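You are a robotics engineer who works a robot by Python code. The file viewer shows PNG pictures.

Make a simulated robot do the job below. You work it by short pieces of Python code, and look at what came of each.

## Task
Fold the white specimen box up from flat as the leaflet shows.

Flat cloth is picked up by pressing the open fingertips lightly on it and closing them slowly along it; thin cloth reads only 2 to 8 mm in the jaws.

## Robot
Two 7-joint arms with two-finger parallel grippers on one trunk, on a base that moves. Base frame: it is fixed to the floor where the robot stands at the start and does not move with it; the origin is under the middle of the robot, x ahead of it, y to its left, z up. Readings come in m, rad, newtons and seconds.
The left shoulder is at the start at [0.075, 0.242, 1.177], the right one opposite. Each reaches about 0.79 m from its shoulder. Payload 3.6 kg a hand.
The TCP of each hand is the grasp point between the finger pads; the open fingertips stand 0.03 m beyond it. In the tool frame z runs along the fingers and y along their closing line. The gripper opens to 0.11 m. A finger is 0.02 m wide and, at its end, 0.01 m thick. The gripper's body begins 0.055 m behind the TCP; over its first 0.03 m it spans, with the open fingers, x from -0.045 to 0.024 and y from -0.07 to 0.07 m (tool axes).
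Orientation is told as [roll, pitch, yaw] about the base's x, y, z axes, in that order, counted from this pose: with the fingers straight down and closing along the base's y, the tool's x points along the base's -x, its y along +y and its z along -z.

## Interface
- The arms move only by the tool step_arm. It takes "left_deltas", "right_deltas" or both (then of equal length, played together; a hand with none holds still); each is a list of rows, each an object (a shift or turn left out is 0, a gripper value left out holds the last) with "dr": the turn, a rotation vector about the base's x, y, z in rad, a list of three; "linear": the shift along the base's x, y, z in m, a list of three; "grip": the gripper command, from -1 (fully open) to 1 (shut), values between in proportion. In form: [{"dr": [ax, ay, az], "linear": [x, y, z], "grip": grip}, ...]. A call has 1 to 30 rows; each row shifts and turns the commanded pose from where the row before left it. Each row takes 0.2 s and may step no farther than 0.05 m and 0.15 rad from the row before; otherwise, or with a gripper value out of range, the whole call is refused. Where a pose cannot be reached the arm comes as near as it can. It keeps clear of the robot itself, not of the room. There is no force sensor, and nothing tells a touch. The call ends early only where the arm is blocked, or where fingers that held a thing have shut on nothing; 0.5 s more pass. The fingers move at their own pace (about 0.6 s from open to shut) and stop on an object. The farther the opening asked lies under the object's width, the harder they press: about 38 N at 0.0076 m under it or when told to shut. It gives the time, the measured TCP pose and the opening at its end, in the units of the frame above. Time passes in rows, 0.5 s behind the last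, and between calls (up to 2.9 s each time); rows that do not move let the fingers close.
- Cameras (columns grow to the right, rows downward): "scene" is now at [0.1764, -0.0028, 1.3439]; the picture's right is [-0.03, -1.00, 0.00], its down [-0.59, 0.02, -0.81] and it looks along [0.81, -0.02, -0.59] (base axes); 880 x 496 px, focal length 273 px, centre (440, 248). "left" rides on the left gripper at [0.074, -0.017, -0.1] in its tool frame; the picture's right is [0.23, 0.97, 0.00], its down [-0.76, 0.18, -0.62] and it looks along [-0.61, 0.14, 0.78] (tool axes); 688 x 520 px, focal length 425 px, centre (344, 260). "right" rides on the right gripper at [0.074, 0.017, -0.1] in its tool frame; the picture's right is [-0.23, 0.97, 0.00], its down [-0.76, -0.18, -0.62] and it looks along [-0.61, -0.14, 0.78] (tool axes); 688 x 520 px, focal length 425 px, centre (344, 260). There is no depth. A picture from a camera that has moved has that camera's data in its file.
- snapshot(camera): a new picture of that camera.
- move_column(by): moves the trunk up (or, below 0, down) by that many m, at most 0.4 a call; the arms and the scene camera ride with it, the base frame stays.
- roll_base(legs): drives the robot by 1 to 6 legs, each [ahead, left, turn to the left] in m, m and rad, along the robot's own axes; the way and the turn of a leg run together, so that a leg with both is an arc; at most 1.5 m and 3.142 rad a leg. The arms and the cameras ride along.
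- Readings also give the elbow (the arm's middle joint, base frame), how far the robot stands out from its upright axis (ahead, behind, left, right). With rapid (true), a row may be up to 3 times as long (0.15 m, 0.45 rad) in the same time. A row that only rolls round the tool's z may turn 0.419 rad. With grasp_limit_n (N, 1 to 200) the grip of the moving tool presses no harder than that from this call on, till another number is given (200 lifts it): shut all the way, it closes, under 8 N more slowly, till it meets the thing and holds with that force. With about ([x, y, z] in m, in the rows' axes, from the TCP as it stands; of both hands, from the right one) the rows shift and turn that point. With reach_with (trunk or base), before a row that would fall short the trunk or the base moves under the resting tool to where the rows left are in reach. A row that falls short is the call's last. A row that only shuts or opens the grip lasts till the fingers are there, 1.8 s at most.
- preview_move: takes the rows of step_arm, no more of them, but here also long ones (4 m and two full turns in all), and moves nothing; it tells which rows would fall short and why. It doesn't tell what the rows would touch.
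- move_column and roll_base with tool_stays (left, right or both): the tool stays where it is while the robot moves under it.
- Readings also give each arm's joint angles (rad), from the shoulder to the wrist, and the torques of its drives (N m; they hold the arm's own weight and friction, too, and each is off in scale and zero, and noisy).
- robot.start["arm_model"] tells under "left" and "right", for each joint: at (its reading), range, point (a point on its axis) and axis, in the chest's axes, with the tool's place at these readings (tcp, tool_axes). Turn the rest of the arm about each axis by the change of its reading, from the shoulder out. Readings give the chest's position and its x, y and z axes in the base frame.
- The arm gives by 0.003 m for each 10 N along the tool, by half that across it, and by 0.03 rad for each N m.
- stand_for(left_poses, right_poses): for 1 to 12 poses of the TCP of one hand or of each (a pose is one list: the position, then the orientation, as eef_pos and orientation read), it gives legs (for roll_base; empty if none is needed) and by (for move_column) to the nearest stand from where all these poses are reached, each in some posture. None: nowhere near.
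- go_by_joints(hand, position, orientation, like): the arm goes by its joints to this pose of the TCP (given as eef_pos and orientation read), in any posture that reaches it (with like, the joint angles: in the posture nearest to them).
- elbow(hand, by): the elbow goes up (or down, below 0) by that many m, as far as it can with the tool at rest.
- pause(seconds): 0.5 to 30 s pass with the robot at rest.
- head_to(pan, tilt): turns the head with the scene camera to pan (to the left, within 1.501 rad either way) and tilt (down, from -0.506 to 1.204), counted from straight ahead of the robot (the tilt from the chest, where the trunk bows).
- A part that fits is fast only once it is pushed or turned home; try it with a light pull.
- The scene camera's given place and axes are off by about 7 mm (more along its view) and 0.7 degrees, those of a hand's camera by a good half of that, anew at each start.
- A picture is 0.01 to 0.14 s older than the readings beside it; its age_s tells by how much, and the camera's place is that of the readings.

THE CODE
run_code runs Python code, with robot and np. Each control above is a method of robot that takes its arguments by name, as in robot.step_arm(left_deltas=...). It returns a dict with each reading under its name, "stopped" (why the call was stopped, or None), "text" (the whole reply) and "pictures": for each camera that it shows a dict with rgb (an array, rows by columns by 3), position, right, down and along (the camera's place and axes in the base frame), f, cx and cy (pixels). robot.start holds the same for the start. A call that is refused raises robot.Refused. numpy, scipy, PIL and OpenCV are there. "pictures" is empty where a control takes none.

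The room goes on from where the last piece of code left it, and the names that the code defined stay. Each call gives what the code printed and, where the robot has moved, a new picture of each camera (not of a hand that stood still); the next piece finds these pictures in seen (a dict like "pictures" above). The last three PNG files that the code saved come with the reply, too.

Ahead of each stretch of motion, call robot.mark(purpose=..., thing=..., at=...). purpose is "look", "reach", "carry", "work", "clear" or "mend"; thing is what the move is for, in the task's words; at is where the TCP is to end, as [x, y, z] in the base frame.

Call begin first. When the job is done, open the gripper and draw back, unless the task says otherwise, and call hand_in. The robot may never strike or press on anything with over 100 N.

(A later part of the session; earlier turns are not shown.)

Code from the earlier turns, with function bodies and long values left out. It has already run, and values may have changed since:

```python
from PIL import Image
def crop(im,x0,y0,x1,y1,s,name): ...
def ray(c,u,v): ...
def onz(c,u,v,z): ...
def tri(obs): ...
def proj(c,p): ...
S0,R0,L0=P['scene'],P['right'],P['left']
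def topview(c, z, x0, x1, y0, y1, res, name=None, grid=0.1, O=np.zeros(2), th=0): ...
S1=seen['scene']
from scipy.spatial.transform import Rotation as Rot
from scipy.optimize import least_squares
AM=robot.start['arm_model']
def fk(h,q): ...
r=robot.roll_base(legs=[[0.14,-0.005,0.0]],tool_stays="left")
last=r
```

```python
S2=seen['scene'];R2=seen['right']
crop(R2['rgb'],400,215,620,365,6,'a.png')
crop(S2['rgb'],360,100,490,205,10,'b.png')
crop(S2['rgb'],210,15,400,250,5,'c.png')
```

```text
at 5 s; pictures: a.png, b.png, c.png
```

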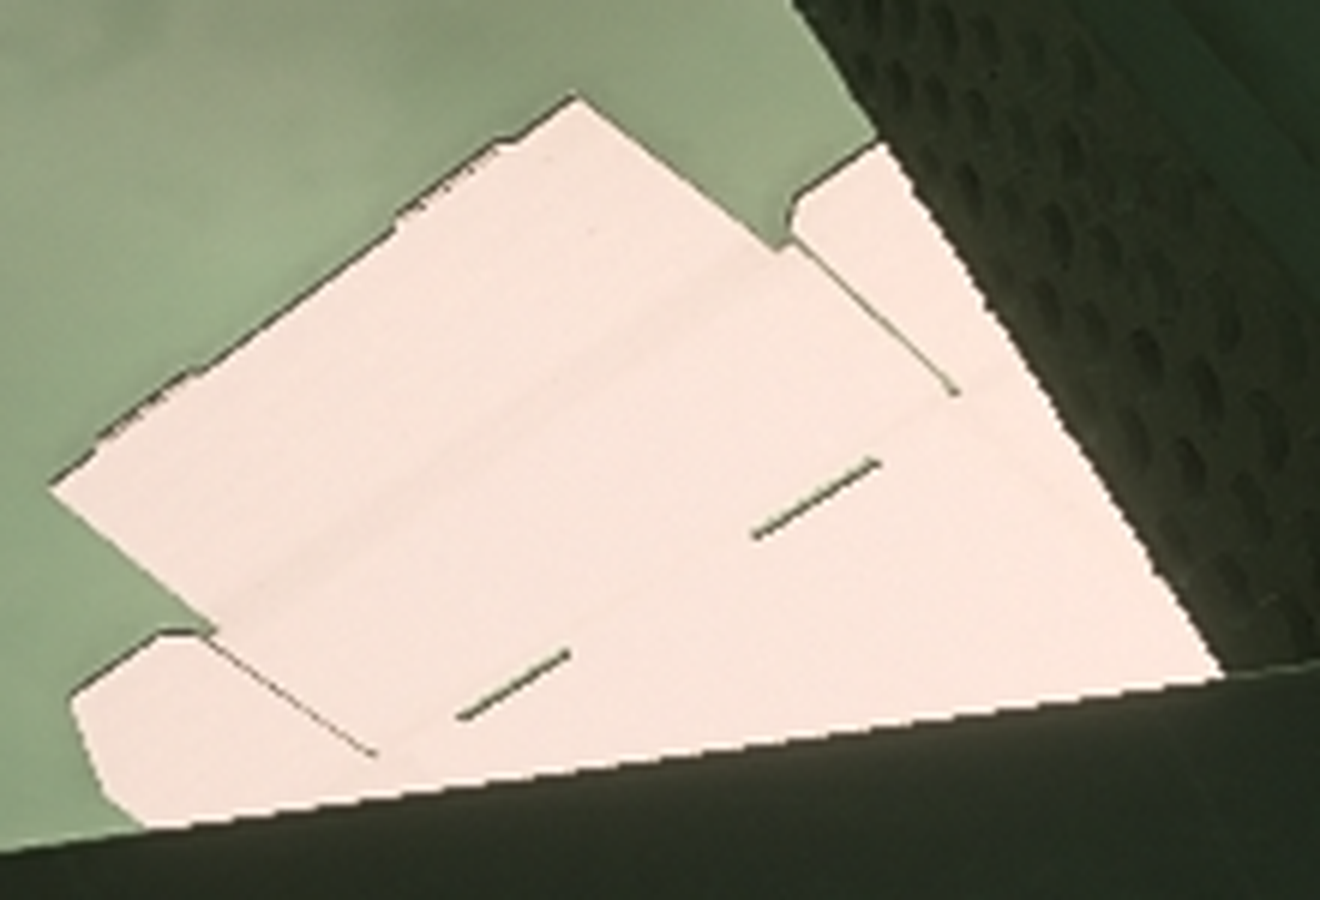

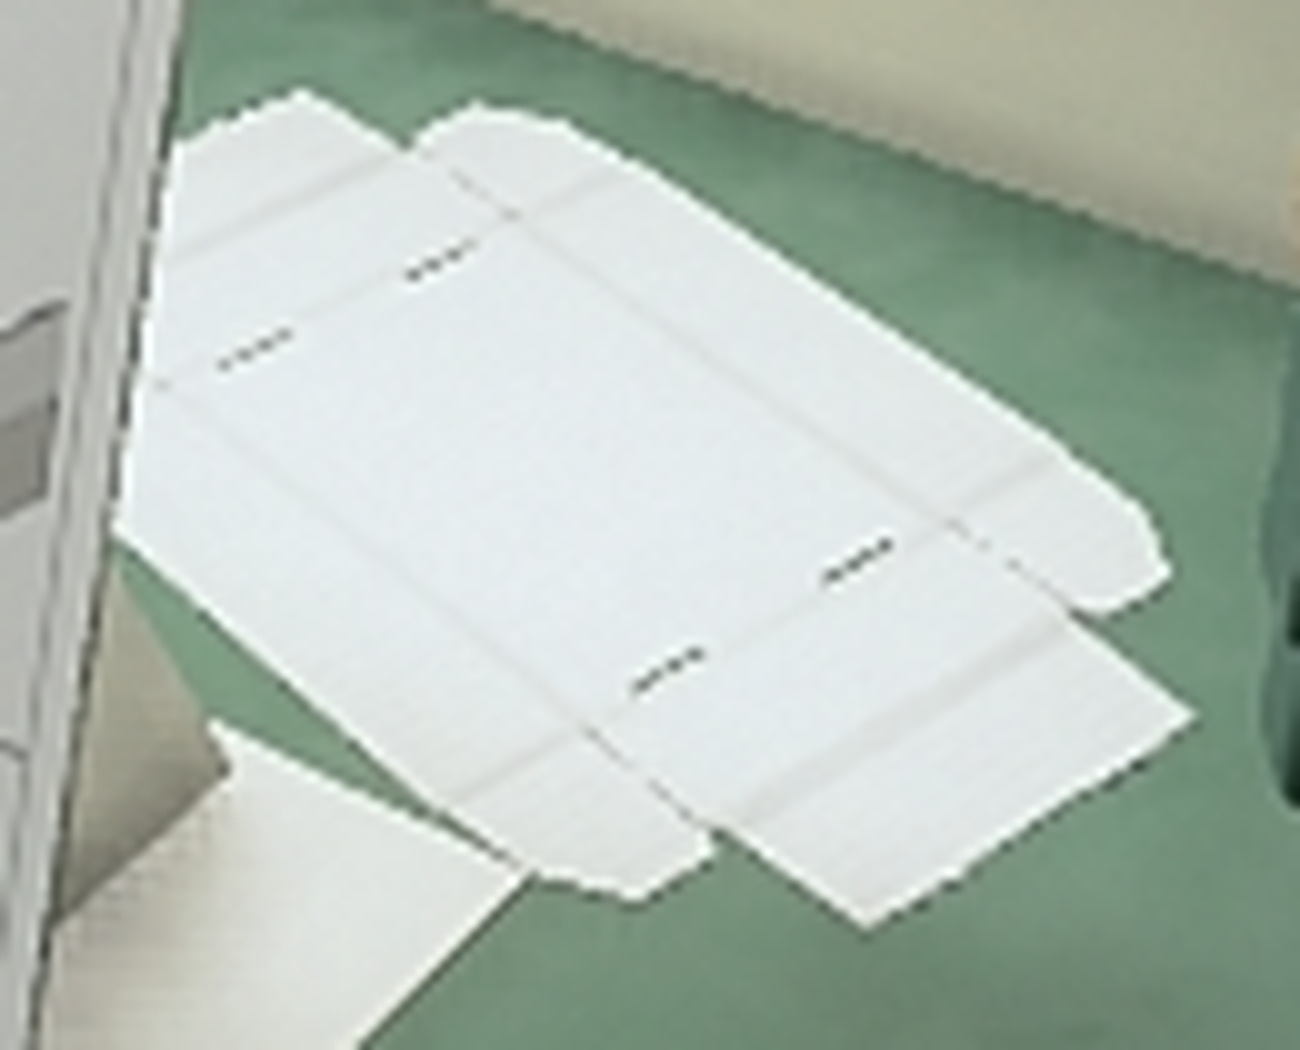

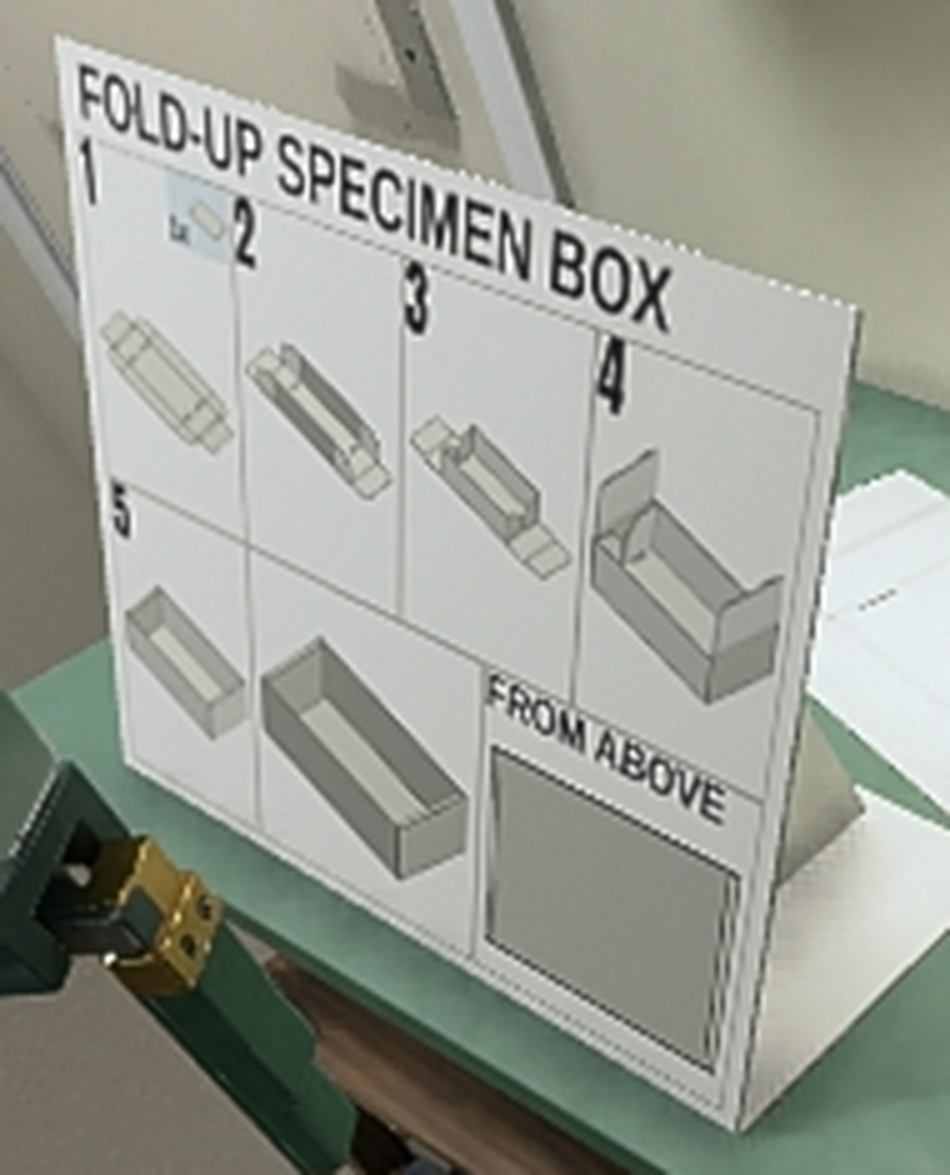

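```python
from scipy.spatial.transform import Slerp
RZ=np.diag([-1.,1,-1])
def ori(r,p,y): return Rot.from_euler('xyz',[r,p,y]).as_matrix()@RZ
def toori(R): return Rot.from_matrix(R@RZ.T).as_euler('xyz')
def meas(h,r=None):
    r=r or last
    return np.array(r[h+'_eef_pos'],float),ori(*r[h+'_orientation'])
cmd={h:meas(h) for h in ('left','right')}
grip={'left':-1.,'right':-1.}
def g_of(w): return float(np.clip(1-2*w/0.11,-1,1))
def seg(p0,R0_,p1,R1,v=0.04,w=0.13,n=None):
    p1=np.array(p1,float);rv=Rot.from_matrix(R1@R0_.T).as_rotvec()
    n=n or max(1,int(np.ceil(max(np.linalg.norm(p1-p0)/v,np.linalg.norm(rv)/w))))
    return [(p0+(p1-p0)*(i+1)/n,Rot.from_rotvec(rv*(i+1)/n).as_matrix()@R0_) for i in range(n)]
def path(h,wps,start=None):
    # wps: (p,R,dict(v,w,n,g))
    p,R=start or cmd[h];out=[]
    for wp in wps:
        o=dict(wp[2]) if len(wp)>2 else {}
        g=o.pop('g',None)
        s=seg(p,R,wp[0],wp[1],**o);out+=[(a,b,g) for a,b in s];p,R=s[-1]
    return out
def rows(h,poses,start=None):
    p,R=start or cmd[h];out=[]
    for a,b,g in poses:
        d={'linear':(a-p).tolist(),'dr':Rot.from_matrix(b@R.T).as_rotvec().tolist()}
        if g is not None:d['grip']=g
        out.append(d);p,R=a,b
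    return out
def pad(L,Rr):
    if L and Rr:
        n=max(len(L),len(Rr));L=L+[(L[-1][0],L[-1][1],None)]*(n-len(L));Rr=Rr+[(Rr[-1][0],Rr[-1][1],None)]*(n-len(Rr))
    return L,Rr
def prev(L=None,Rr=None):
    L,Rr=pad(L,Rr);k={}
    if L:k['left_deltas']=rows('left',L)
    if Rr:k['right_deltas']=rows('right',Rr)
    r=robot.preview_move(**k);print(r['text']);return r
LOG=[]
def show(r,hs=('left','right')):
    print('t',r['t'],'stopped',r['stopped'])
    for h in hs:
        p,R=meas(h,r)
        print(h,p,r[h+'_orientation'],'open',r[h+'_opening'],'err mm',np.round((p-cmd[h][0])*1000,1),'rot',np.round(Rot.from_matrix(R@cmd[h][1].T).as_rotvec(),3))
        print('   q',r[h+'_joint angles'],'tq',r[h+'_joint torques'],'elb',r[h+'_elbow'])
def go(L=None,Rr=None,quiet=False,**kw):
    global last
    L,Rr=pad(L,Rr);n=len(L or Rr)
    for i in range(0,n,30):
        k=dict(kw)
        if L:k['left_deltas']=rows('left',L[i:i+30])
        if Rr:k['right_deltas']=rows('right',Rr[i:i+30])
        r=robot.step_arm(**k);last=r;LOG.append(r)
        for h,X in (('left',L),('right',Rr)):
            if X:
                cmd[h]=X[i:i+30][-1][:2]
                for x in X[i:i+30]:
                    if x[2] is not None:grip[h]=x[2]
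        if r['stopped']:
            print(r['text'])
            for h,X in (('left',L),('right',Rr)):
                if X:cmd[h]=meas(h)
            break
    if not quiet: show(r,[h for h,X in (('left',L),('right',Rr)) if X])
    return r
for nm,a,b in [('cL',(870,930),(577,93)),('cR',(1197,715),(48,487)),('fL',(587,730),(958,393)),('fR',(955,523),(378,755))]:
    print(nm,tri([(S2,360+a[0]/10,100+a[1]/10),(R2,400+b[0]/6,215+b[1]/6)]),onz(R2,400+b[0]/6,215+b[1]/6,0.855))
print(tri([(R0,440+276/5,200+657/5),(R2,400+577/6,215+93/6)]))
Rd=ori(0,-0.6,0.55)
pp=path('right',[([0.77,-0.11,0.98],ori(0,-0.35,0.45)),([0.87,-0.06,0.885],Rd)])
prev(Rr=pp);
```

```text
cL (array([ 0.7514, -0.069 ,  0.8663]), [0.0024, 0.0024]) [ 0.7628 -0.0646  0.855 ]
cR (array([ 0.8126, -0.1558,  0.8688]), [0.0014, 0.0014]) [ 0.8276 -0.1554  0.855 ]
fL (array([ 0.8266, -0.0082,  0.8653]), [0.0024, 0.0024]) [ 0.8402 -0.0021  0.855 ]
fR (array([ 0.8876, -0.1061,  0.8722]), [0.0021, 0.0021]) [ 0.9119 -0.103   0.855 ]
(array([ 0.7602, -0.0659,  0.8582]), [0.0004, 0.0004])
right hand would fall short: row 9, 10 (row 9: joint 7 at its end (1 is at the shoulder); short by 0.035 m and 0.052 rad; another posture of the arm reaches the last pose; with reach_with the robot looks for a place from which the rows are in reach)
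at 5 s; pictures: scene
```

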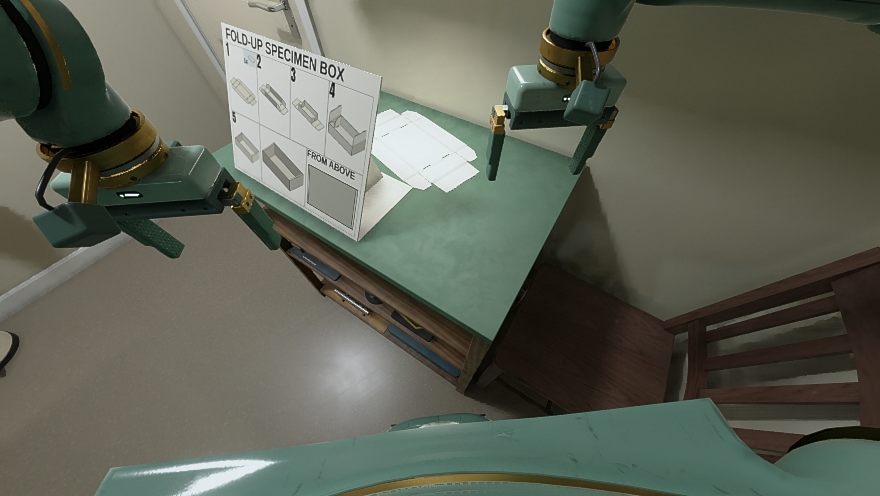

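```python
for yaw in (0.3,0.15,0.0,-0.15):
  for pit in (-0.6,-0.72):
    Rd=ori(0,pit,yaw)
    tip=np.array([0.888,-0.05,0.865]);tcp=tip-0.03*Rd[:,2]
    pp=path('right',[([0.76,-0.11,0.98],ori(0,-0.2,yaw)),(tcp,Rd)])
    print(yaw,pit,end=' ');prev(Rr=pp)
```

```text
0.3 -0.6 every row is in reach
0.3 -0.72 every row is in reach
0.15 -0.6 every row is in reach
0.15 -0.72 every row is in reach
0.0 -0.6 every row is in reach
0.0 -0.72 every row is in reach
-0.15 -0.6 every row is in reach
-0.15 -0.72 every row is in reach
at 5 s; pictures: scene
```

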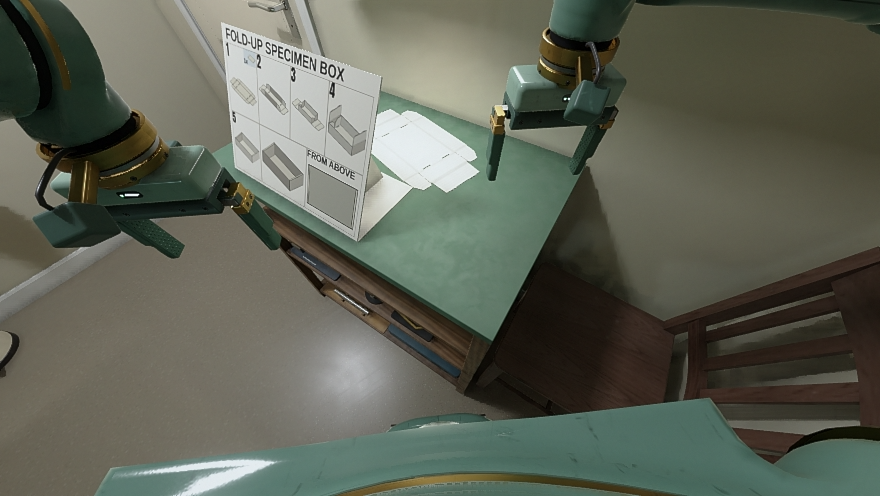

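```python
robot.mark(purpose="reach",thing="white specimen box",at=[0.875,-0.05,0.89])
r=go(Rr=path('right',[([0.79,-0.09,0.975],ori(0,-0.25,0.25),dict(g=g_of(0.06)))]))
```

```text
t 7.4 stopped None
right [ 0.7886 -0.0885  0.9702] [0.003, -0.249, 0.25] open 0.0599 err mm [-1.4  1.5 -4.8] rot [0.003 0.002 0.001]
   q [1.791, 0.239, -1.78, 1.077, -1.981, 1.447, -2.951] tq [19.82, 0.27, 5.68, -1.6, -0.27, -0.09, 0.06] elb [0.5285, -0.2885, 1.1891]
at 7 s; pictures: scene, right
```

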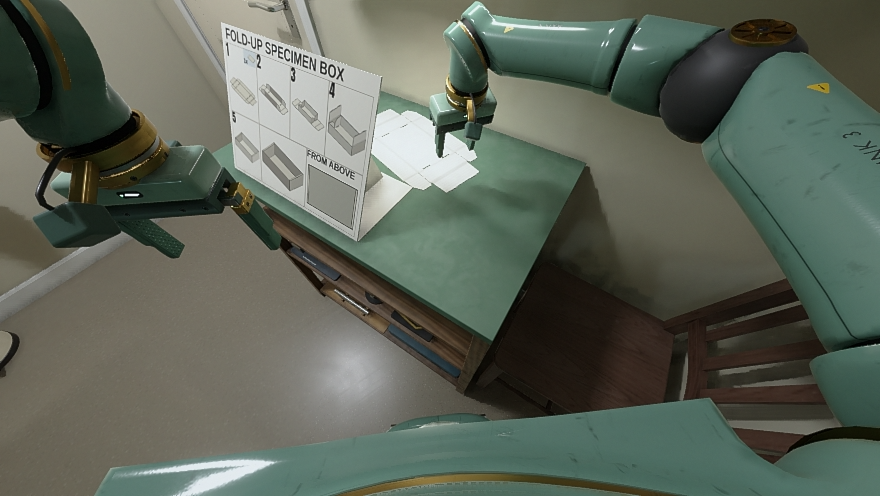

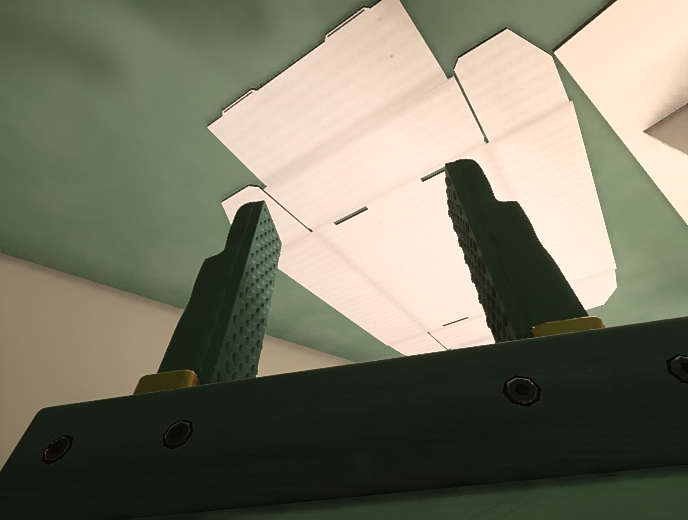

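```python
R3=seen['right'];S3=seen['scene']
print(last['text'])
def fkw(h,r):
    p,R,pts=fk(h,r[h+'_joint angles']);C=np.array(r['chest axes']).T;c=np.array(r['chest position'])
    return C@p+c,C@R,pts@C.T+c
for h in ('left','right'): print(fkw(h,last)[0],meas(h)[0],fkw(h,robot.start)[0],meas(h,robot.start)[0])
crop(R3['rgb'],190,0,420,260,5,'a.png')
crop(R3['rgb'],400,0,630,200,5,'b.png')
crop(R3['rgb'],370,220,640,370,5,'c.png')
```

```text
t: 7.4
left_eef_pos: [0.5123, 0.2414, 1.0576]
left_orientation: [0.002, 0.002, 0.004]
left_opening: 0.1102
left_joint angles: [1.866, 1.073, -1.459, 2.274, 2.498, -2.108, 1.941]
left_joint torques: [10.41, -1.86, 5.35, -1.59, 0.09, 0.02, 0.03]
left_elbow: [0.3855, 0.4995, 1.2024]
right_eef_pos: [0.7886, -0.0885, 0.9702]
right_orientation: [0.003, -0.249, 0.25]
right_opening: 0.0599
right_joint angles: [1.791, 0.239, -1.78, 1.077, -1.981, 1.447, -2.951]
right_joint torques: [19.82, 0.27, 5.68, -1.6, -0.27, -0.09, 0.06]
right_elbow: [0.5285, -0.2885, 1.1891]
right joints allow a turn about the tool's z of: [6.283, 0.0]
trunk travel left (down, up): [-0.293, 0.47]
robot x, y, heading: [0.1392, -0.0046, 0.011]
stands out: [0.679, 0.288, 0.566, 0.361]
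chest position: [0.1971, -0.005, 1.1802]
chest axes: [[0.9879, 0.0047, -0.1548], [-0.0048, 1.0, -0.0001], [0.1548, 0.0009, 0.9879]]
head pan, tilt: [-0.098, 0.977]
[0.5121 0.241  1.0595] [0.5123 0.2414 1.0576] [0.5131 0.2405 1.0574] [0.5128 0.2404 1.0586]
[ 0.7879 -0.0887  0.9719] [ 0.7886 -0.0885  0.9702] [ 0.4449 -0.166   1.0807] [ 0.4457 -0.1655  1.0812]
at 7 s; pictures: a.png, b.png, c.png
```

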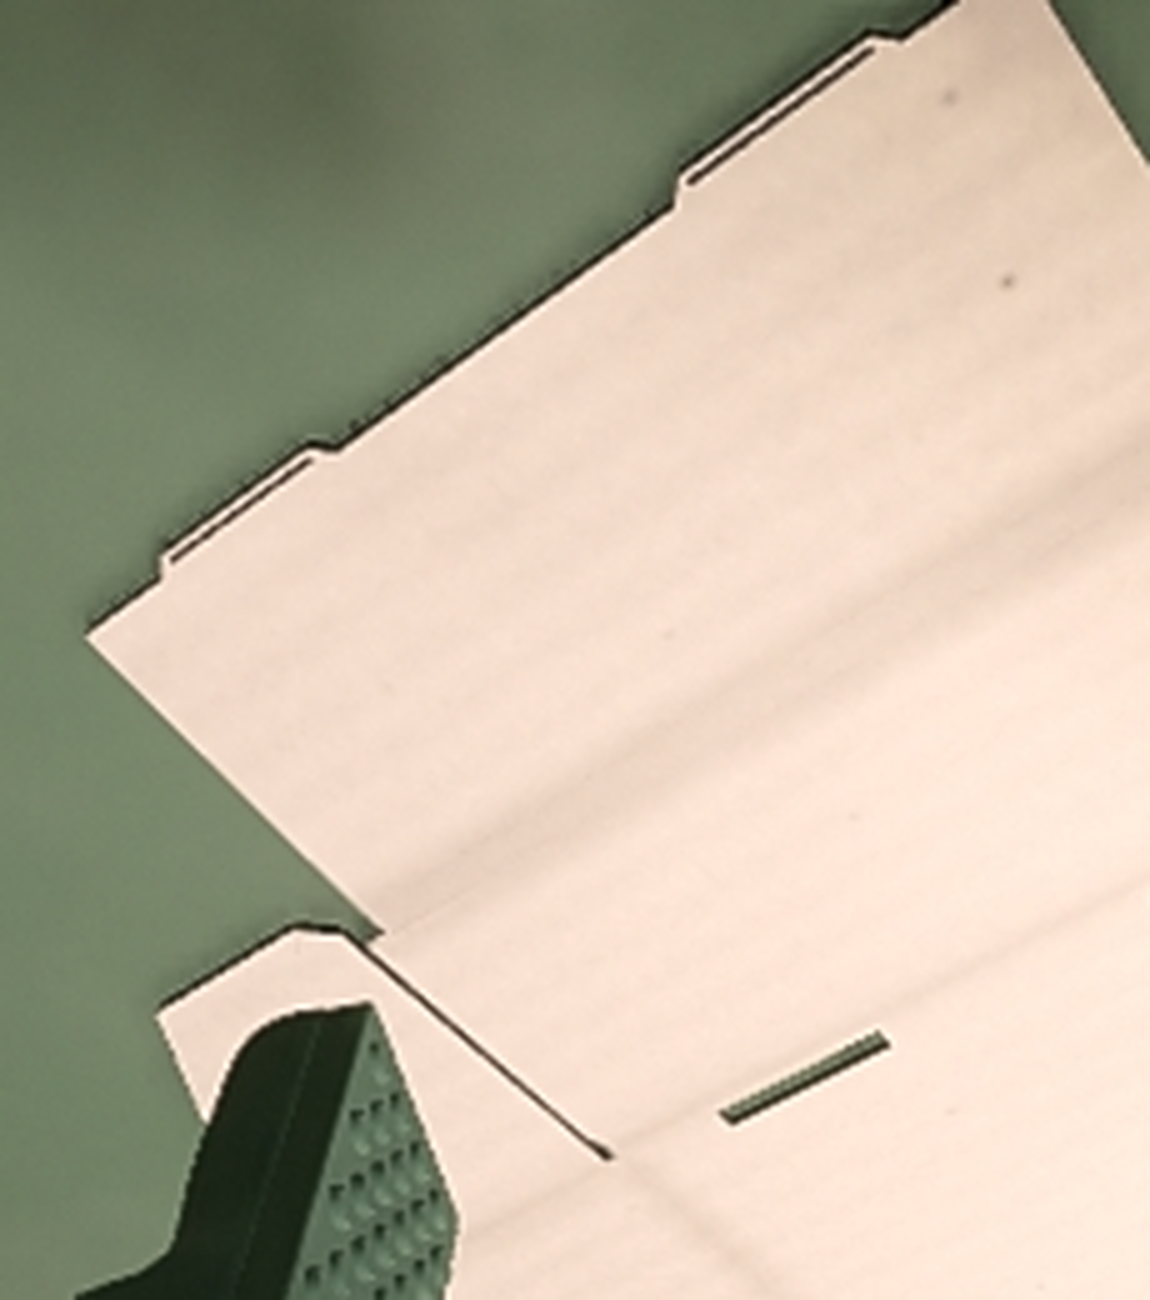

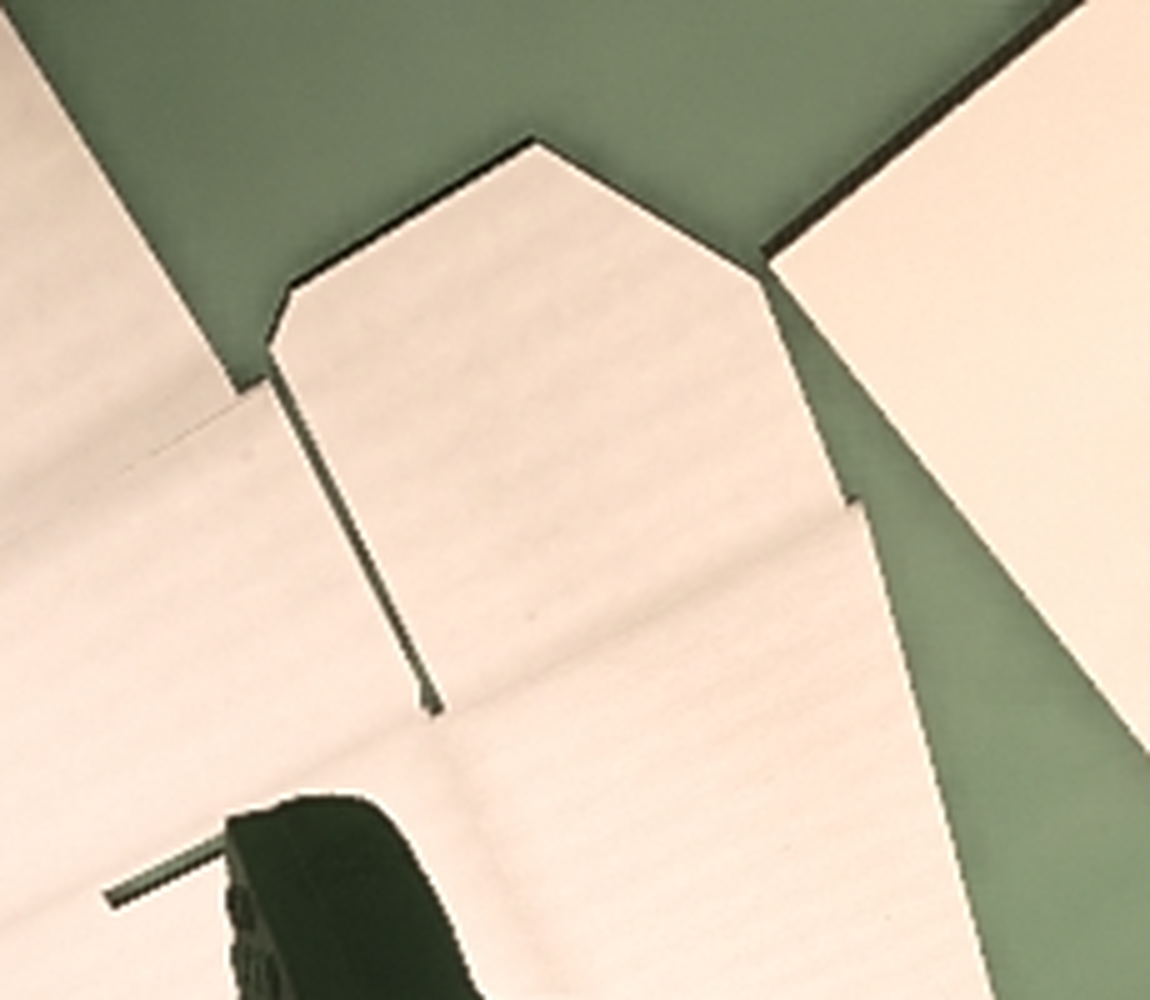

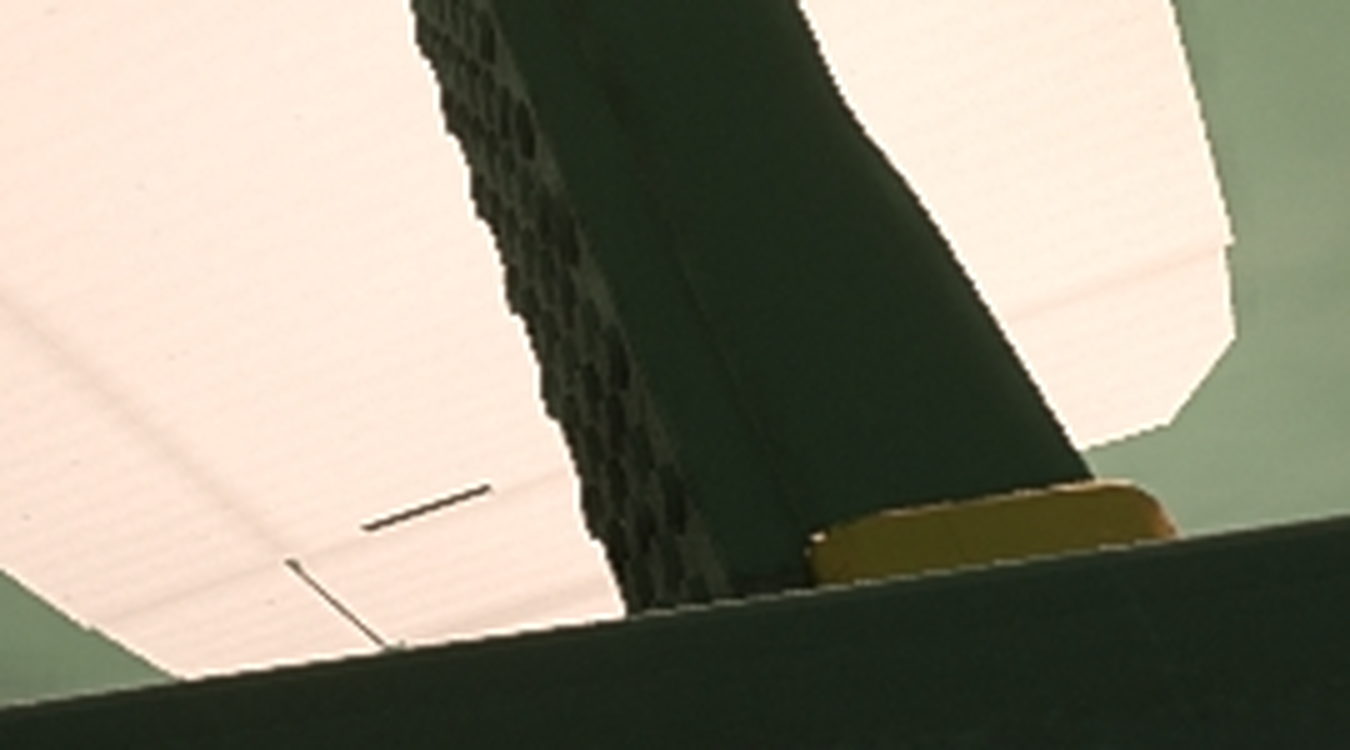

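```python
def cc(x0,y0,s): return lambda X,Y:(x0+X/s,y0+Y/s)
a3=cc(190,0,5);b3=cc(400,0,5);c3=cc(370,220,5);a2=cc(400,215,6);s2=cc(360,100,10);s0=cc(390,195,12);s00=cc(280,130,6)
OBS={
'cR':[(R3,'r',a3(87,638)),(R2,'r',a2(48,488)),(S2,'s',s2(1197,715)),(S0,'s',s0(1152,665))],
'cL':[(R0,'r',(440+276/5,200+658/5)),(R2,'r',a2(577,96)),(S2,'s',s2(870,930)),(S0,'s',s0(818,840))],
'fR':[(R3,'r',a3(610,1158)),(R2,'r',a2(378,755)),(S2,'s',s2(950,521)),(S0,'s',s0(912,487))],
'fL':[(R3,'r',b3(438,714)),(R2,'r',a2(959,395)),(S2,'s',s2(585,728)),(S0,'s',s0(548,656))],
'eR':[(R3,'r',a3(157,1017)),(R2,'r',a2(70,698)),(S2,'s',s2(1172,573)),(S0,'s',s0(1133,545))],
'eL':[(R3,'r',b3(537,143)),(R0,'r',(440+520/5,200+661/5)),(S2,'s',s2(638,903))],
'eL2':[(R3,'r',b3(292,294)),(R2,'r',a2(796,203)),(S2,'s',s2(716,852))],
'nL':[(R3,'r',b3(240,395)),(R2,'r',a2(778,252))],
'nR':[(R3,'r',a3(385,933)),(R2,'r',a2(218,631))],
'sR1':[(R3,'r',a3(731,1126)),(R2,'r',a2(461,721))],
'sR2':[(R3,'r',a3(890,1046)),(R2,'r',a2(572,655))],
'sL1':[(R3,'r',b3(113,910)),(R2,'r',a2(755,541))],
'gR':[(R3,'r',c3(290,562)),(S2,'s',s2(517,216)),(S0,'s',s0(510,222))],
'gE':[(R3,'r',c3(1168,425))],
'lf':[(R3,'r',b3(768,263)),(S2,'s',s2(532,872))],
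'tc':[(S2,'s',(491,341.5)),(S0,'s',(495,392.5)),(S1,'s',(478,270.5))],
'tb':[(S2,'s',(585,163.5)),(S1,'s',(567,133.5))],
}
for k,o in OBS.items():
    rr=[(c,*uv) for c,t,uv in o if t=='r']
    if len(rr)>1: print(k,tri(rr))
pT,RT=meas('right')
for sx in (1,-1):
    for sy in (1,-1): print(sx,sy,proj(R3,pT+RT@np.array([0.01*sx,0.03*sy,0.03])),proj(R0,meas('right',robot.start)[0]+meas('right',robot.start)[1]@np.array([0.01*sx,0.055*sy,0.03])),proj(L0,meas('left',robot.start)[0]+meas('left',robot.start)[1]@np.array([0.01*sx,0.055*sy,0.03])))
print(a3(371,1002),a3(459,1222),b3(226,820))
W=Image.new('RGB',(1280,1280))
for i,(c,x,y) in enumerate([(R0,160,200),(R0,500,135),(L0,130,115),(L0,480,190)]):
    W.paste(Image.fromarray(np.clip(c['rgb'][y:y+80,x:x+80]*1.5,0,255).astype(np.uint8)).resize((640,640),Image.LANCZOS),(640*(i%2),640*(i//2)))
W.save('a.png')
```

```text
cR (array([ 0.8335, -0.1553,  0.8487]), [0.0003, 0.0003])
cL (array([ 0.7611, -0.0658,  0.8577]), [0.0004, 0.0004])
fR (array([ 0.9283, -0.101 ,  0.8416]), [0.0001, 0.0001])
fL (array([ 0.8336, -0.0042,  0.8629]), [0.0013, 0.0013])
eR (array([ 0.891 , -0.1588,  0.848 ]), [0.0003, 0.0003])
eL (array([ 0.7769, -0.0108,  0.8564]), [0.0014, 0.0014])
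eL2 (array([ 0.7901, -0.0303,  0.858 ]), [0.0014, 0.0014])
nL (array([ 0.8011, -0.0322,  0.8563]), [0.0013, 0.0013])
nR (array([ 0.8812, -0.1288,  0.8446]), [0.0006, 0.0006])
sR1 (array([ 0.9311, -0.0828,  0.8335]), [0.0002, 0.0002])
sR2 (array([ 0.9125, -0.0608,  0.8361]), [0.001, 0.001])
sL1 (array([ 0.8708, -0.0321,  0.8532]), [0.0016, 0.0016])
1 1 [427.5555 149.1766] [509.1802 138.2215] [505.267  204.9324]
1 -1 [254.4297 185.6671] [190.5101 205.858 ] [188.1933 137.2405]
-1 1 [433.4675 200.8757] [508.7038 192.0957] [481.4743 248.6602]
-1 -1 [273.188  231.8441] [213.8283 249.499 ] [187.9314 191.0852]
(264.2, 200.4) (281.8, 244.4) (445.2, 164.0)
at 7 s; pictures: a.png
```

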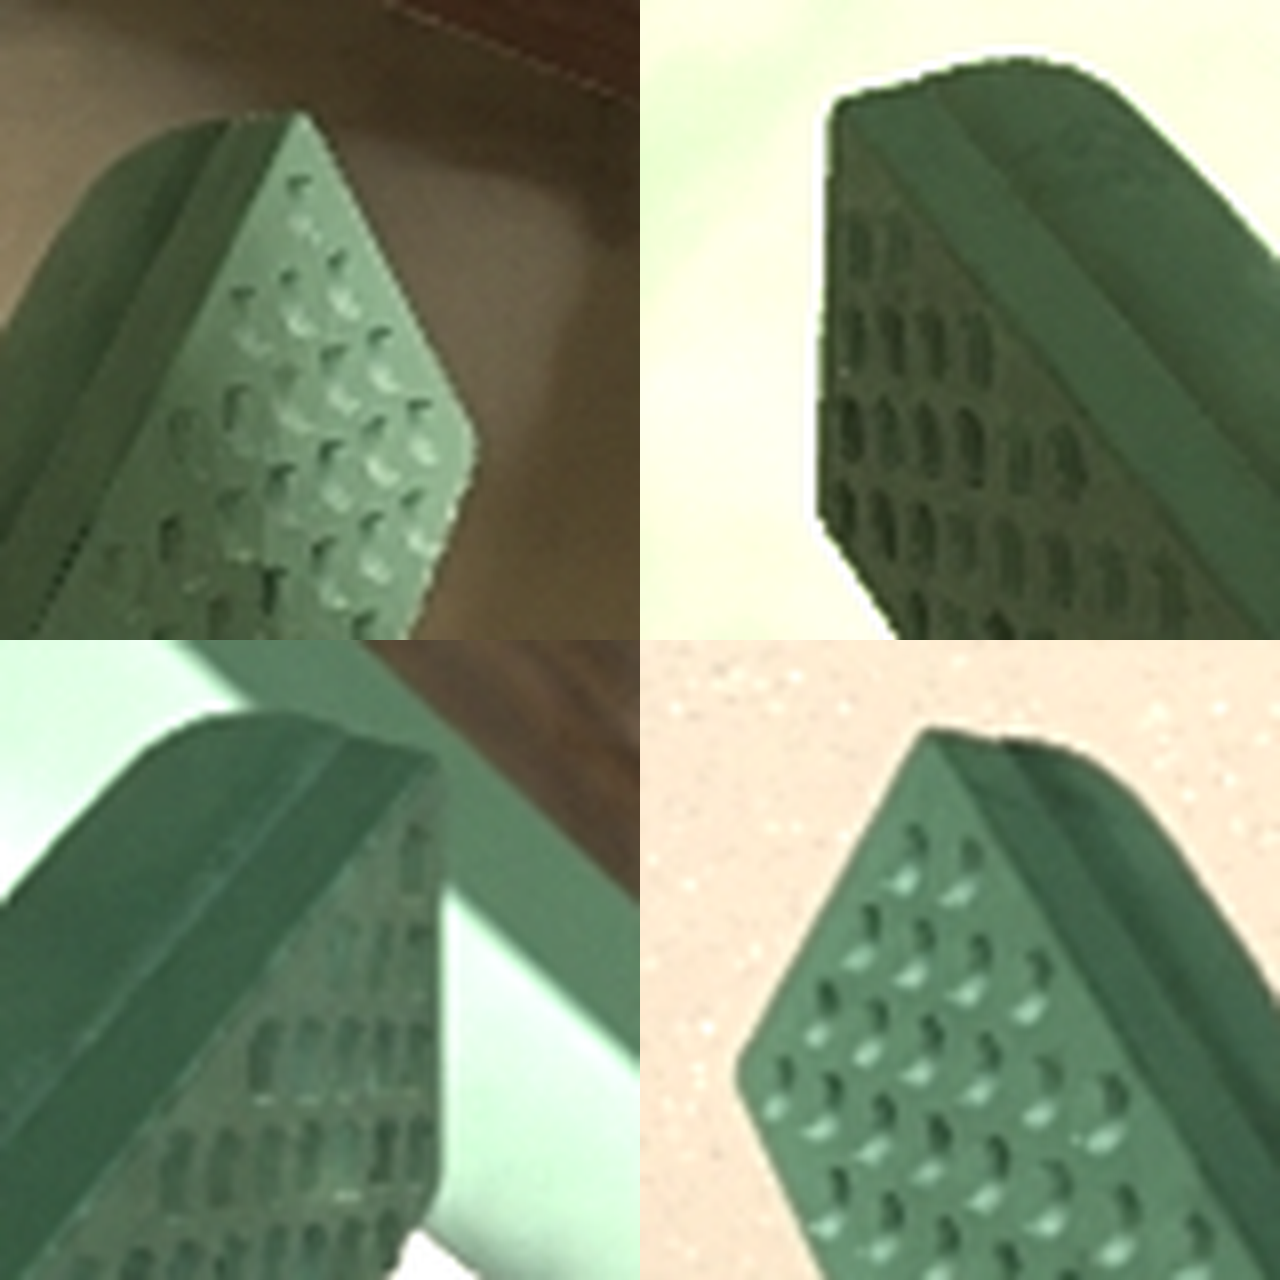

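```python
def tiles(items,name,sz=40,s=16,gain=1.5,cols=2):
    n=len(items);W=Image.new('RGB',(sz*s*cols,sz*s*((n+cols-1)//cols)))
    for i,(c,x,y) in enumerate(items):
        W.paste(Image.fromarray(np.clip(c['rgb'][y:y+sz,x:x+sz]*gain,0,255).astype(np.uint8)).resize((sz*s,sz*s),Image.LANCZOS),(sz*s*(i%cols),sz*s*(i//cols)))
    W.save(name)
tiles([(S3,155,228),(S3,252,220),(S3,425,128),(S3,455,122)],'a.png',gain=1.3)
for h,w in (('left',0.055),('right',0.03)):
    pT,RT=meas(h)
    for sx in (1,-1):
        for sy in (1,-1): print(h,sx,sy,proj(S3,pT+RT@np.array([0.01*sx,w*sy,0.03])))
for h,w in (('left',0.055),('right',0.055)):
    pT,RT=meas(h,robot.start)
    for sx in (1,-1):
        for sy in (1,-1): print(h,sx,sy,proj(S1,pT+RT@np.array([0.01*sx,w*sy,0.03])))
```

```text
left 1 1 [173.8672 260.8592]
left 1 -1 [266.5208 253.6118]
left -1 1 [180.9132 247.4074]
left -1 -1 [270.5069 240.6258]
right 1 1 [441.5104 158.2481]
right 1 -1 [467.542  152.2839]
right -1 1 [438.4562 150.8505]
right -1 -1 [464.2806 145.0888]
left 1 1 [217.5444 181.1853]
left 1 -1 [292.3946 176.309 ]
left -1 1 [222.1102 172.2777]
left -1 -1 [294.9559 167.6562]
right 1 1 [494.4095 182.2566]
right 1 -1 [571.409  176.9878]
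right -1 1 [491.4733 172.5665]
right -1 -1 [566.3466 167.5965]
at 7 s; pictures: a.png
```

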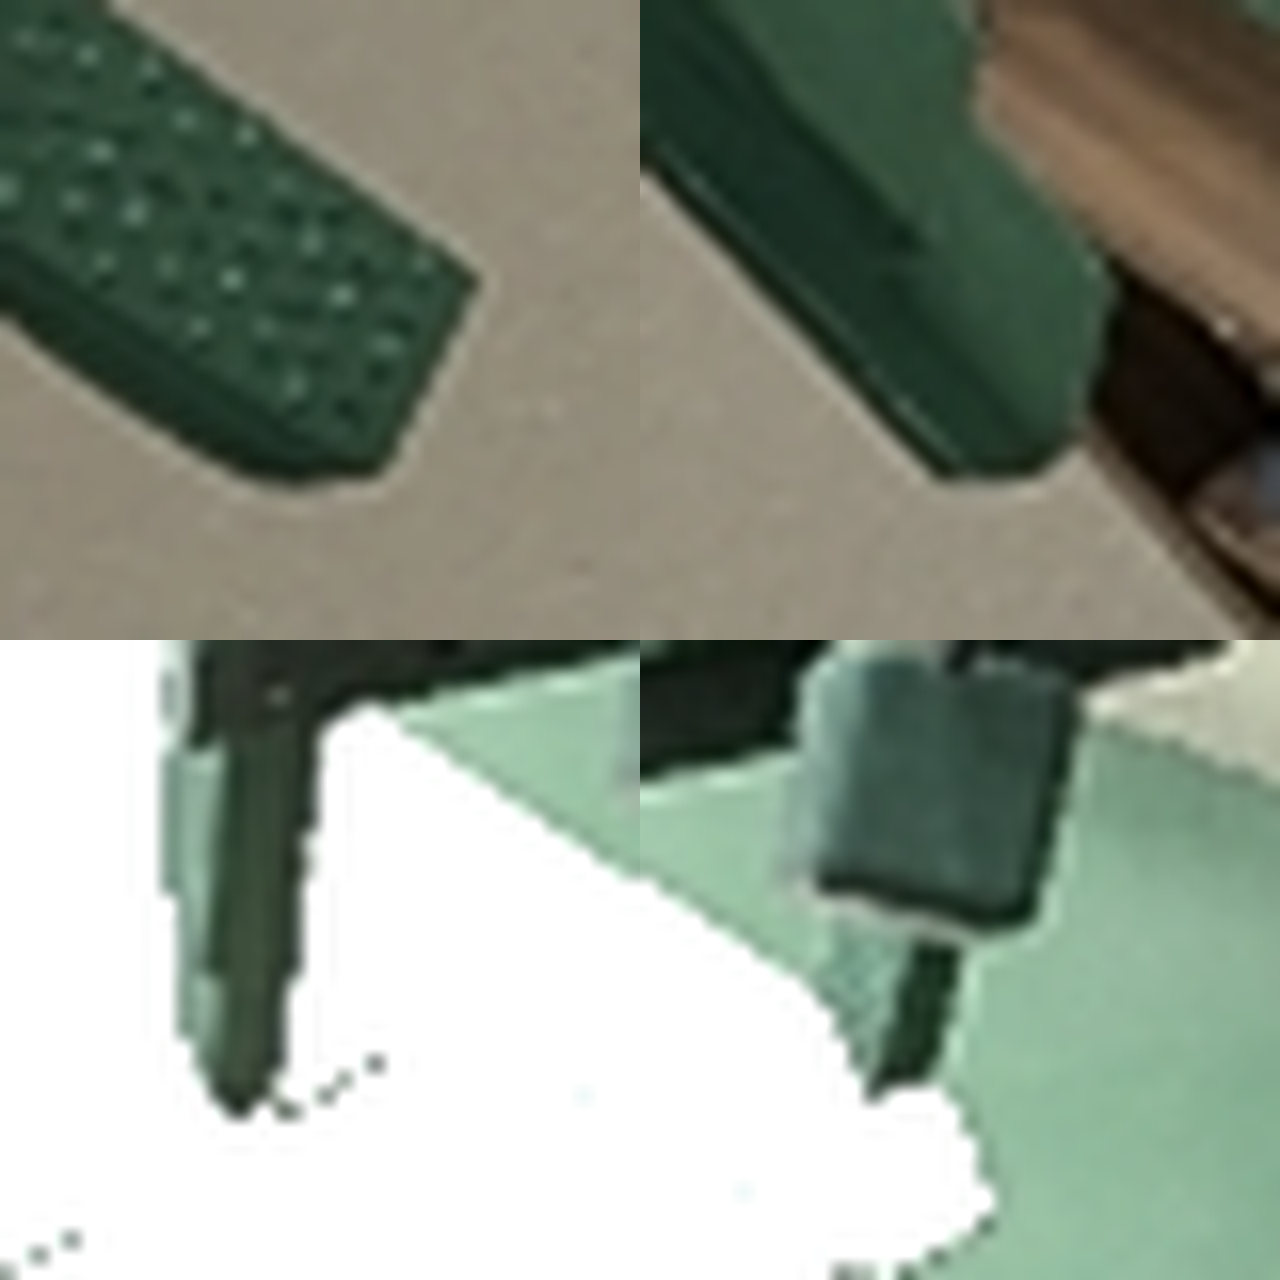

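```python
def corr(c,x):
    B=np.stack([c['right'],c['down'],c['along']],1);U,_,Vt=np.linalg.svd(B);B=U@Vt
    B2=B@Rot.from_rotvec(x[3:6]).as_matrix()
    d=dict(c);d['position']=c['position']+B@x[:3];d['right'],d['down'],d['along']=B2.T
    return d
st=robot.start;r3=last
# known fingertip corners: (cam,type,hand,reading,sx,sy,uv)
FT=[(R3,'r','right',r3,1,-1,(264.2,200.4)),(R3,'r','right',r3,-1,-1,(281.8,244.4)),(R3,'r','right',r3,1,1,(445.2,164.0)),
(R0,'r','right',st,1,-1,(160+303/8,200+112/8)),(R0,'r','right',st,-1,-1,(160+481/8,200+445/8)),(R0,'r','right',st,1,1,(500+192/8,135+103/8)),(R0,'r','right',st,-1,1,(500+177/8,135+517/8)),
(L0,'l','left',st,1,-1,(130+441/8,115+117/8)),(L0,'l','left',st,-1,-1,(130+441/8,115+550/8)),(L0,'l','left',st,1,1,(480+288/8,190+86/8)),(L0,'l','left',st,-1,1,(480+92/8,190+433/8)),
(S3,'s','left',r3,1,1,(155+380/16,228+474/16)),(S3,'s','left',r3,-1,1,(155+483/16,228+280/16)),(S3,'s','left',r3,1,-1,(252+300/16,220+480/16)),
(S3,'s','right',r3,1,-1,(455+232/16,122+455/16)),
(S1,'s','right',st,1,-1,(470+615/6,1049/6)),(S1,'s','right',st,-1,-1,(470+587/6,998/6)),(S1,'s','left',st,-1,1,(130+576/6,20+913/6)),(S1,'s','left',st,1,1,(130+553/6,20+960/6))]
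keys=[k for k in OBS if len(OBS[k])>1]
def unpack(x): return dict(s=x[0:6],r=x[6:12],l=x[12:18]),x[18],x[19:22],x[22:].reshape(-1,2)
def resid(x):
    cal,z,ft,pts=unpack(x);out=[]
    for k,p in zip(keys,pts):
        zz=z+{'tc':-0.0015,'tb':-0.0015,'lf':0.001}.get(k,0)
        for c,t,uv in OBS[k]: out+=list((proj(corr(c,cal[t]),[p[0],p[1],zz])-uv)/(0.8 if t=='s' else 1.0))
    for c,t,h,rd,sx,sy,uv in FT:
        p,R=meas(h,rd);out+=list((proj(corr(c,cal[t]),p+R@np.array([sx*(0.01+ft[0]),sy*(rd[h+'_opening']/2+ft[1]),0.03+ft[2]]))-uv)/0.7)
    for t,s in (('s',1),('r',0.6),('l',0.6)): out+=list(cal[t]/(s*np.array([.005,.005,.008,.008,.008,.008])))
    out+=list(ft/0.0006)
    return np.array(out)
x0=np.r_[np.zeros(18),0.855,np.zeros(3),np.concatenate([onz(OBS[k][0][0],*OBS[k][0][2],0.855)[:2] for k in keys])]
so=least_squares(resid,x0,x_scale=0.001);CAL,ZC,ft,pts=unpack(so.x)
print(CAL,ZC,ft,np.sqrt(np.mean(so.fun**2)),np.sqrt(np.linalg.inv(so.jac.T@so.jac)[18,18]))
print(np.round(so.fun,1))
PT=dict(zip(keys,pts));print(PT)
cR3=corr(R3,CAL['r'])
A=PT['gR']-PT['fR'];La=np.linalg.norm(A);A/=La;Bv=np.array([-A[1],A[0]]);C0=(PT['fR']+PT['fL'])/2+A*La/2
print('L',La,'W',np.linalg.norm(PT['fR']-PT['fL']),'ang',np.arctan2(A[1],A[0]),C0)
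for k,p in PT.items(): print(k,np.round([(p-C0)@A*1000,(p-C0)@Bv*1000],1))
for k,uv in dict(side_n=b3(862,503),ear_n=b3(848,507),ear_ch=b3(762,287),ear_ch2=b3(271,347),endtop=b3(269,380),side_f=c3(1235,240),earf=c3(1168,425),earf2=c3(1236,337),sideRf=c3(88,630),tab=a3(684,180),tab2=a3(870,42),tabb=a3(678,209),spine=a3(335,885),slotf=c3(365,531),slotf2=c3(492,490),slotn=a3(718,1110)).items():
    p=onz(cR3,*uv,ZC)[:2];print(k,np.round([(p-C0)@A*1000,(p-C0)@Bv*1000],1))
```

```text
{'s': array([ 0.002 ,  0.0037, -0.0038,  0.0018, -0.0092, -0.0006]), 'r': array([-0.0049, -0.0035, -0.0008, -0.0011,  0.0062, -0.001 ]), 'l': array([-0.0015,  0.0017,  0.0027, -0.0004, -0.0003,  0.0006])} 0.8536477697588197 [-0.0004  0.0013 -0.0002] 1.0991374730480745 0.0014727387478011185
[-0.  -0.1  0.5  0.7 -0.1  0.2  0.8  0.7 -0.  -0.6 -0.2  0.4 -0.6 -0.5
  0.1  0.6  0.  -0.2  0.1  0.3 -0.2 -0.2  0.3  0.3 -0.2  0.   0.  -0.4
 -0.3 -0.2 -0.5 -0.   0.1 -0.3  0.2  0.8  0.1  0.2  0.5  0.1  0.2 -0.
 -0.6 -0.2 -0.3 -0.5 -0.2  0.1  0.  -0.3 -0.5  0.1  0.1 -0.  -0.2  0.1
 -0.3  0.   0.6  0.  -0.3 -0.3  0.5  0.4 -0.2 -0.   0.4  0.  -0.2 -0.
  0.4  0.  -0.2 -0.2 -0.1 -0.1 -0.5 -0.3 -0.2 -0.1 -0.6  0.1 -0.2  1.5
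 -0.2  0.4  0.5 -2.5  0.6  1.6 -0.6 -2.  -1.1 -4.3 -1.8 -5.1 -2.6 -4.6
  2.2  4.5  1.2  3.7  1.2  3.7  1.   2.1 -0.1  0.4 -0.  -0.5 -0.3  0.3
  0.4 -0.1  0.2  0.1  0.5 -0.6  1.   0.8  0.   1.3  0.1  0.2 -0.1 -0.4
 -0.1 -0.7 -0.8  0.   0.4  0.7 -0.5  0.2 -1.1 -0.1 -1.6 -1.2 -0.2 -0.2
  1.3 -0.2 -0.5  0.6  0.6 -0.1 -0.1  0.1 -0.6  2.1 -0.4]
{'cR': array([ 0.8258, -0.1564]), 'cL': array([ 0.7602, -0.0663]), 'fR': array([ 0.9096, -0.1038]), 'fL': array([ 0.8369, -0.0028]), 'eR': array([ 0.8811, -0.1596]), 'eL': array([ 0.7746, -0.0128]), 'eL2': array([ 0.7886, -0.0319]), 'nL': array([ 0.7986, -0.0344]), 'nR': array([ 0.8678, -0.1302]), 'sR1': array([ 0.9035, -0.0874]), 'sR2': array([ 0.8888, -0.0668]), 'sL1': array([ 0.8657, -0.0348]), 'gR': array([1.064 , 0.0072]), 'lf': array([0.7848, 0.0127]), 'tc': array([ 0.4093, -0.1043]), 'tb': array([ 0.8275, -0.4306])}
L 0.19011890018681515 W 0.12446155432719096 ang 0.6229600295347576 [0.9504 0.0022]
cR [-193.8  -56.1]
cL [-194.4   55.3]
fR [-95.  -62.2]
fL [-95.1  62.2]
eR [-150.8  -90.9]
eL [-151.5   90.4]
eL2 [-151.3   66.8]
nL [-144.6   58.8]
nR [-144.4  -59.3]
sR1 [-90.4 -45.4]
sR2 [-90.4 -20.1]
sL1 [-90.4  19.3]
gR [ 95.1 -62.2]
lf [-128.4  105.2]
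tc [-501.6  229.2]
tb [-352.4 -279.8]
side_n [-94.7 108.1]
ear_n [-95.1 106.7]
ear_ch [-125.5  104.4]
ear_ch2 [-147.5   63.2]
endtop [-144.5   61.8]
side_f [ 94.1 109.5]
earf [154.4  91.6]
earf2 [128.1 106. ]
sideRf [  95.8 -108.3]
tab [-195.8   22.1]
tab2 [-196.    41.7]
tabb [-194.    20.1]
spine [-153.4  -58.7]
slotf [ 93.5 -45.2]
slotf2 [ 94.2 -19.5]
slotn [-93.8 -45. ]
at 7 s; pictures: none, as the robot has not moved
```

```python
def camintool(c,h,rd):
    p,R=meas(h,rd);return R.T@(c['position']-p),R.T@np.stack([c['right'],c['down'],c['along']],1)
for c,h,rd in [(R0,'right',st),(R3,'right',r3),(L0,'left',st)]: print(camintool(c,h,rd))
print(r3['pictures'].keys())
for k,v in r3['pictures'].items(): print(k,v['position'],v['along'])
print(R3['position'],R3['along'])
sn=robot.snapshot(camera='right');print(sn.keys(),sn['text']);print(sn['pictures']['right']['position'])
```

```text
(array([ 0.0749,  0.0163, -0.0999]), array([[-0.228 , -0.7602, -0.6085],
       [ 0.9736, -0.1775, -0.1431],
       [ 0.0007, -0.6251,  0.7806]]))
(array([ 0.0731,  0.0167, -0.1015]), array([[-0.2246, -0.7617, -0.6078],
       [ 0.9744, -0.1743, -0.1417],
       [ 0.0019, -0.624 ,  0.7814]]))
(array([ 0.0739, -0.0186, -0.1006]), array([[ 0.2269, -0.7615, -0.6071],
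       [ 0.9738,  0.1784,  0.1404],
       [ 0.0013, -0.6231,  0.7821]]))
dict_keys([])
[ 0.6916 -0.0963  1.0506] [ 0.7919  0.0584 -0.6079]
dict_keys(['stopped', 'text', 'taken', 'pictures']) taken
[ 0.6916 -0.0963  1.0506]
at 7 s; pictures: none, as the robot has not moved
```

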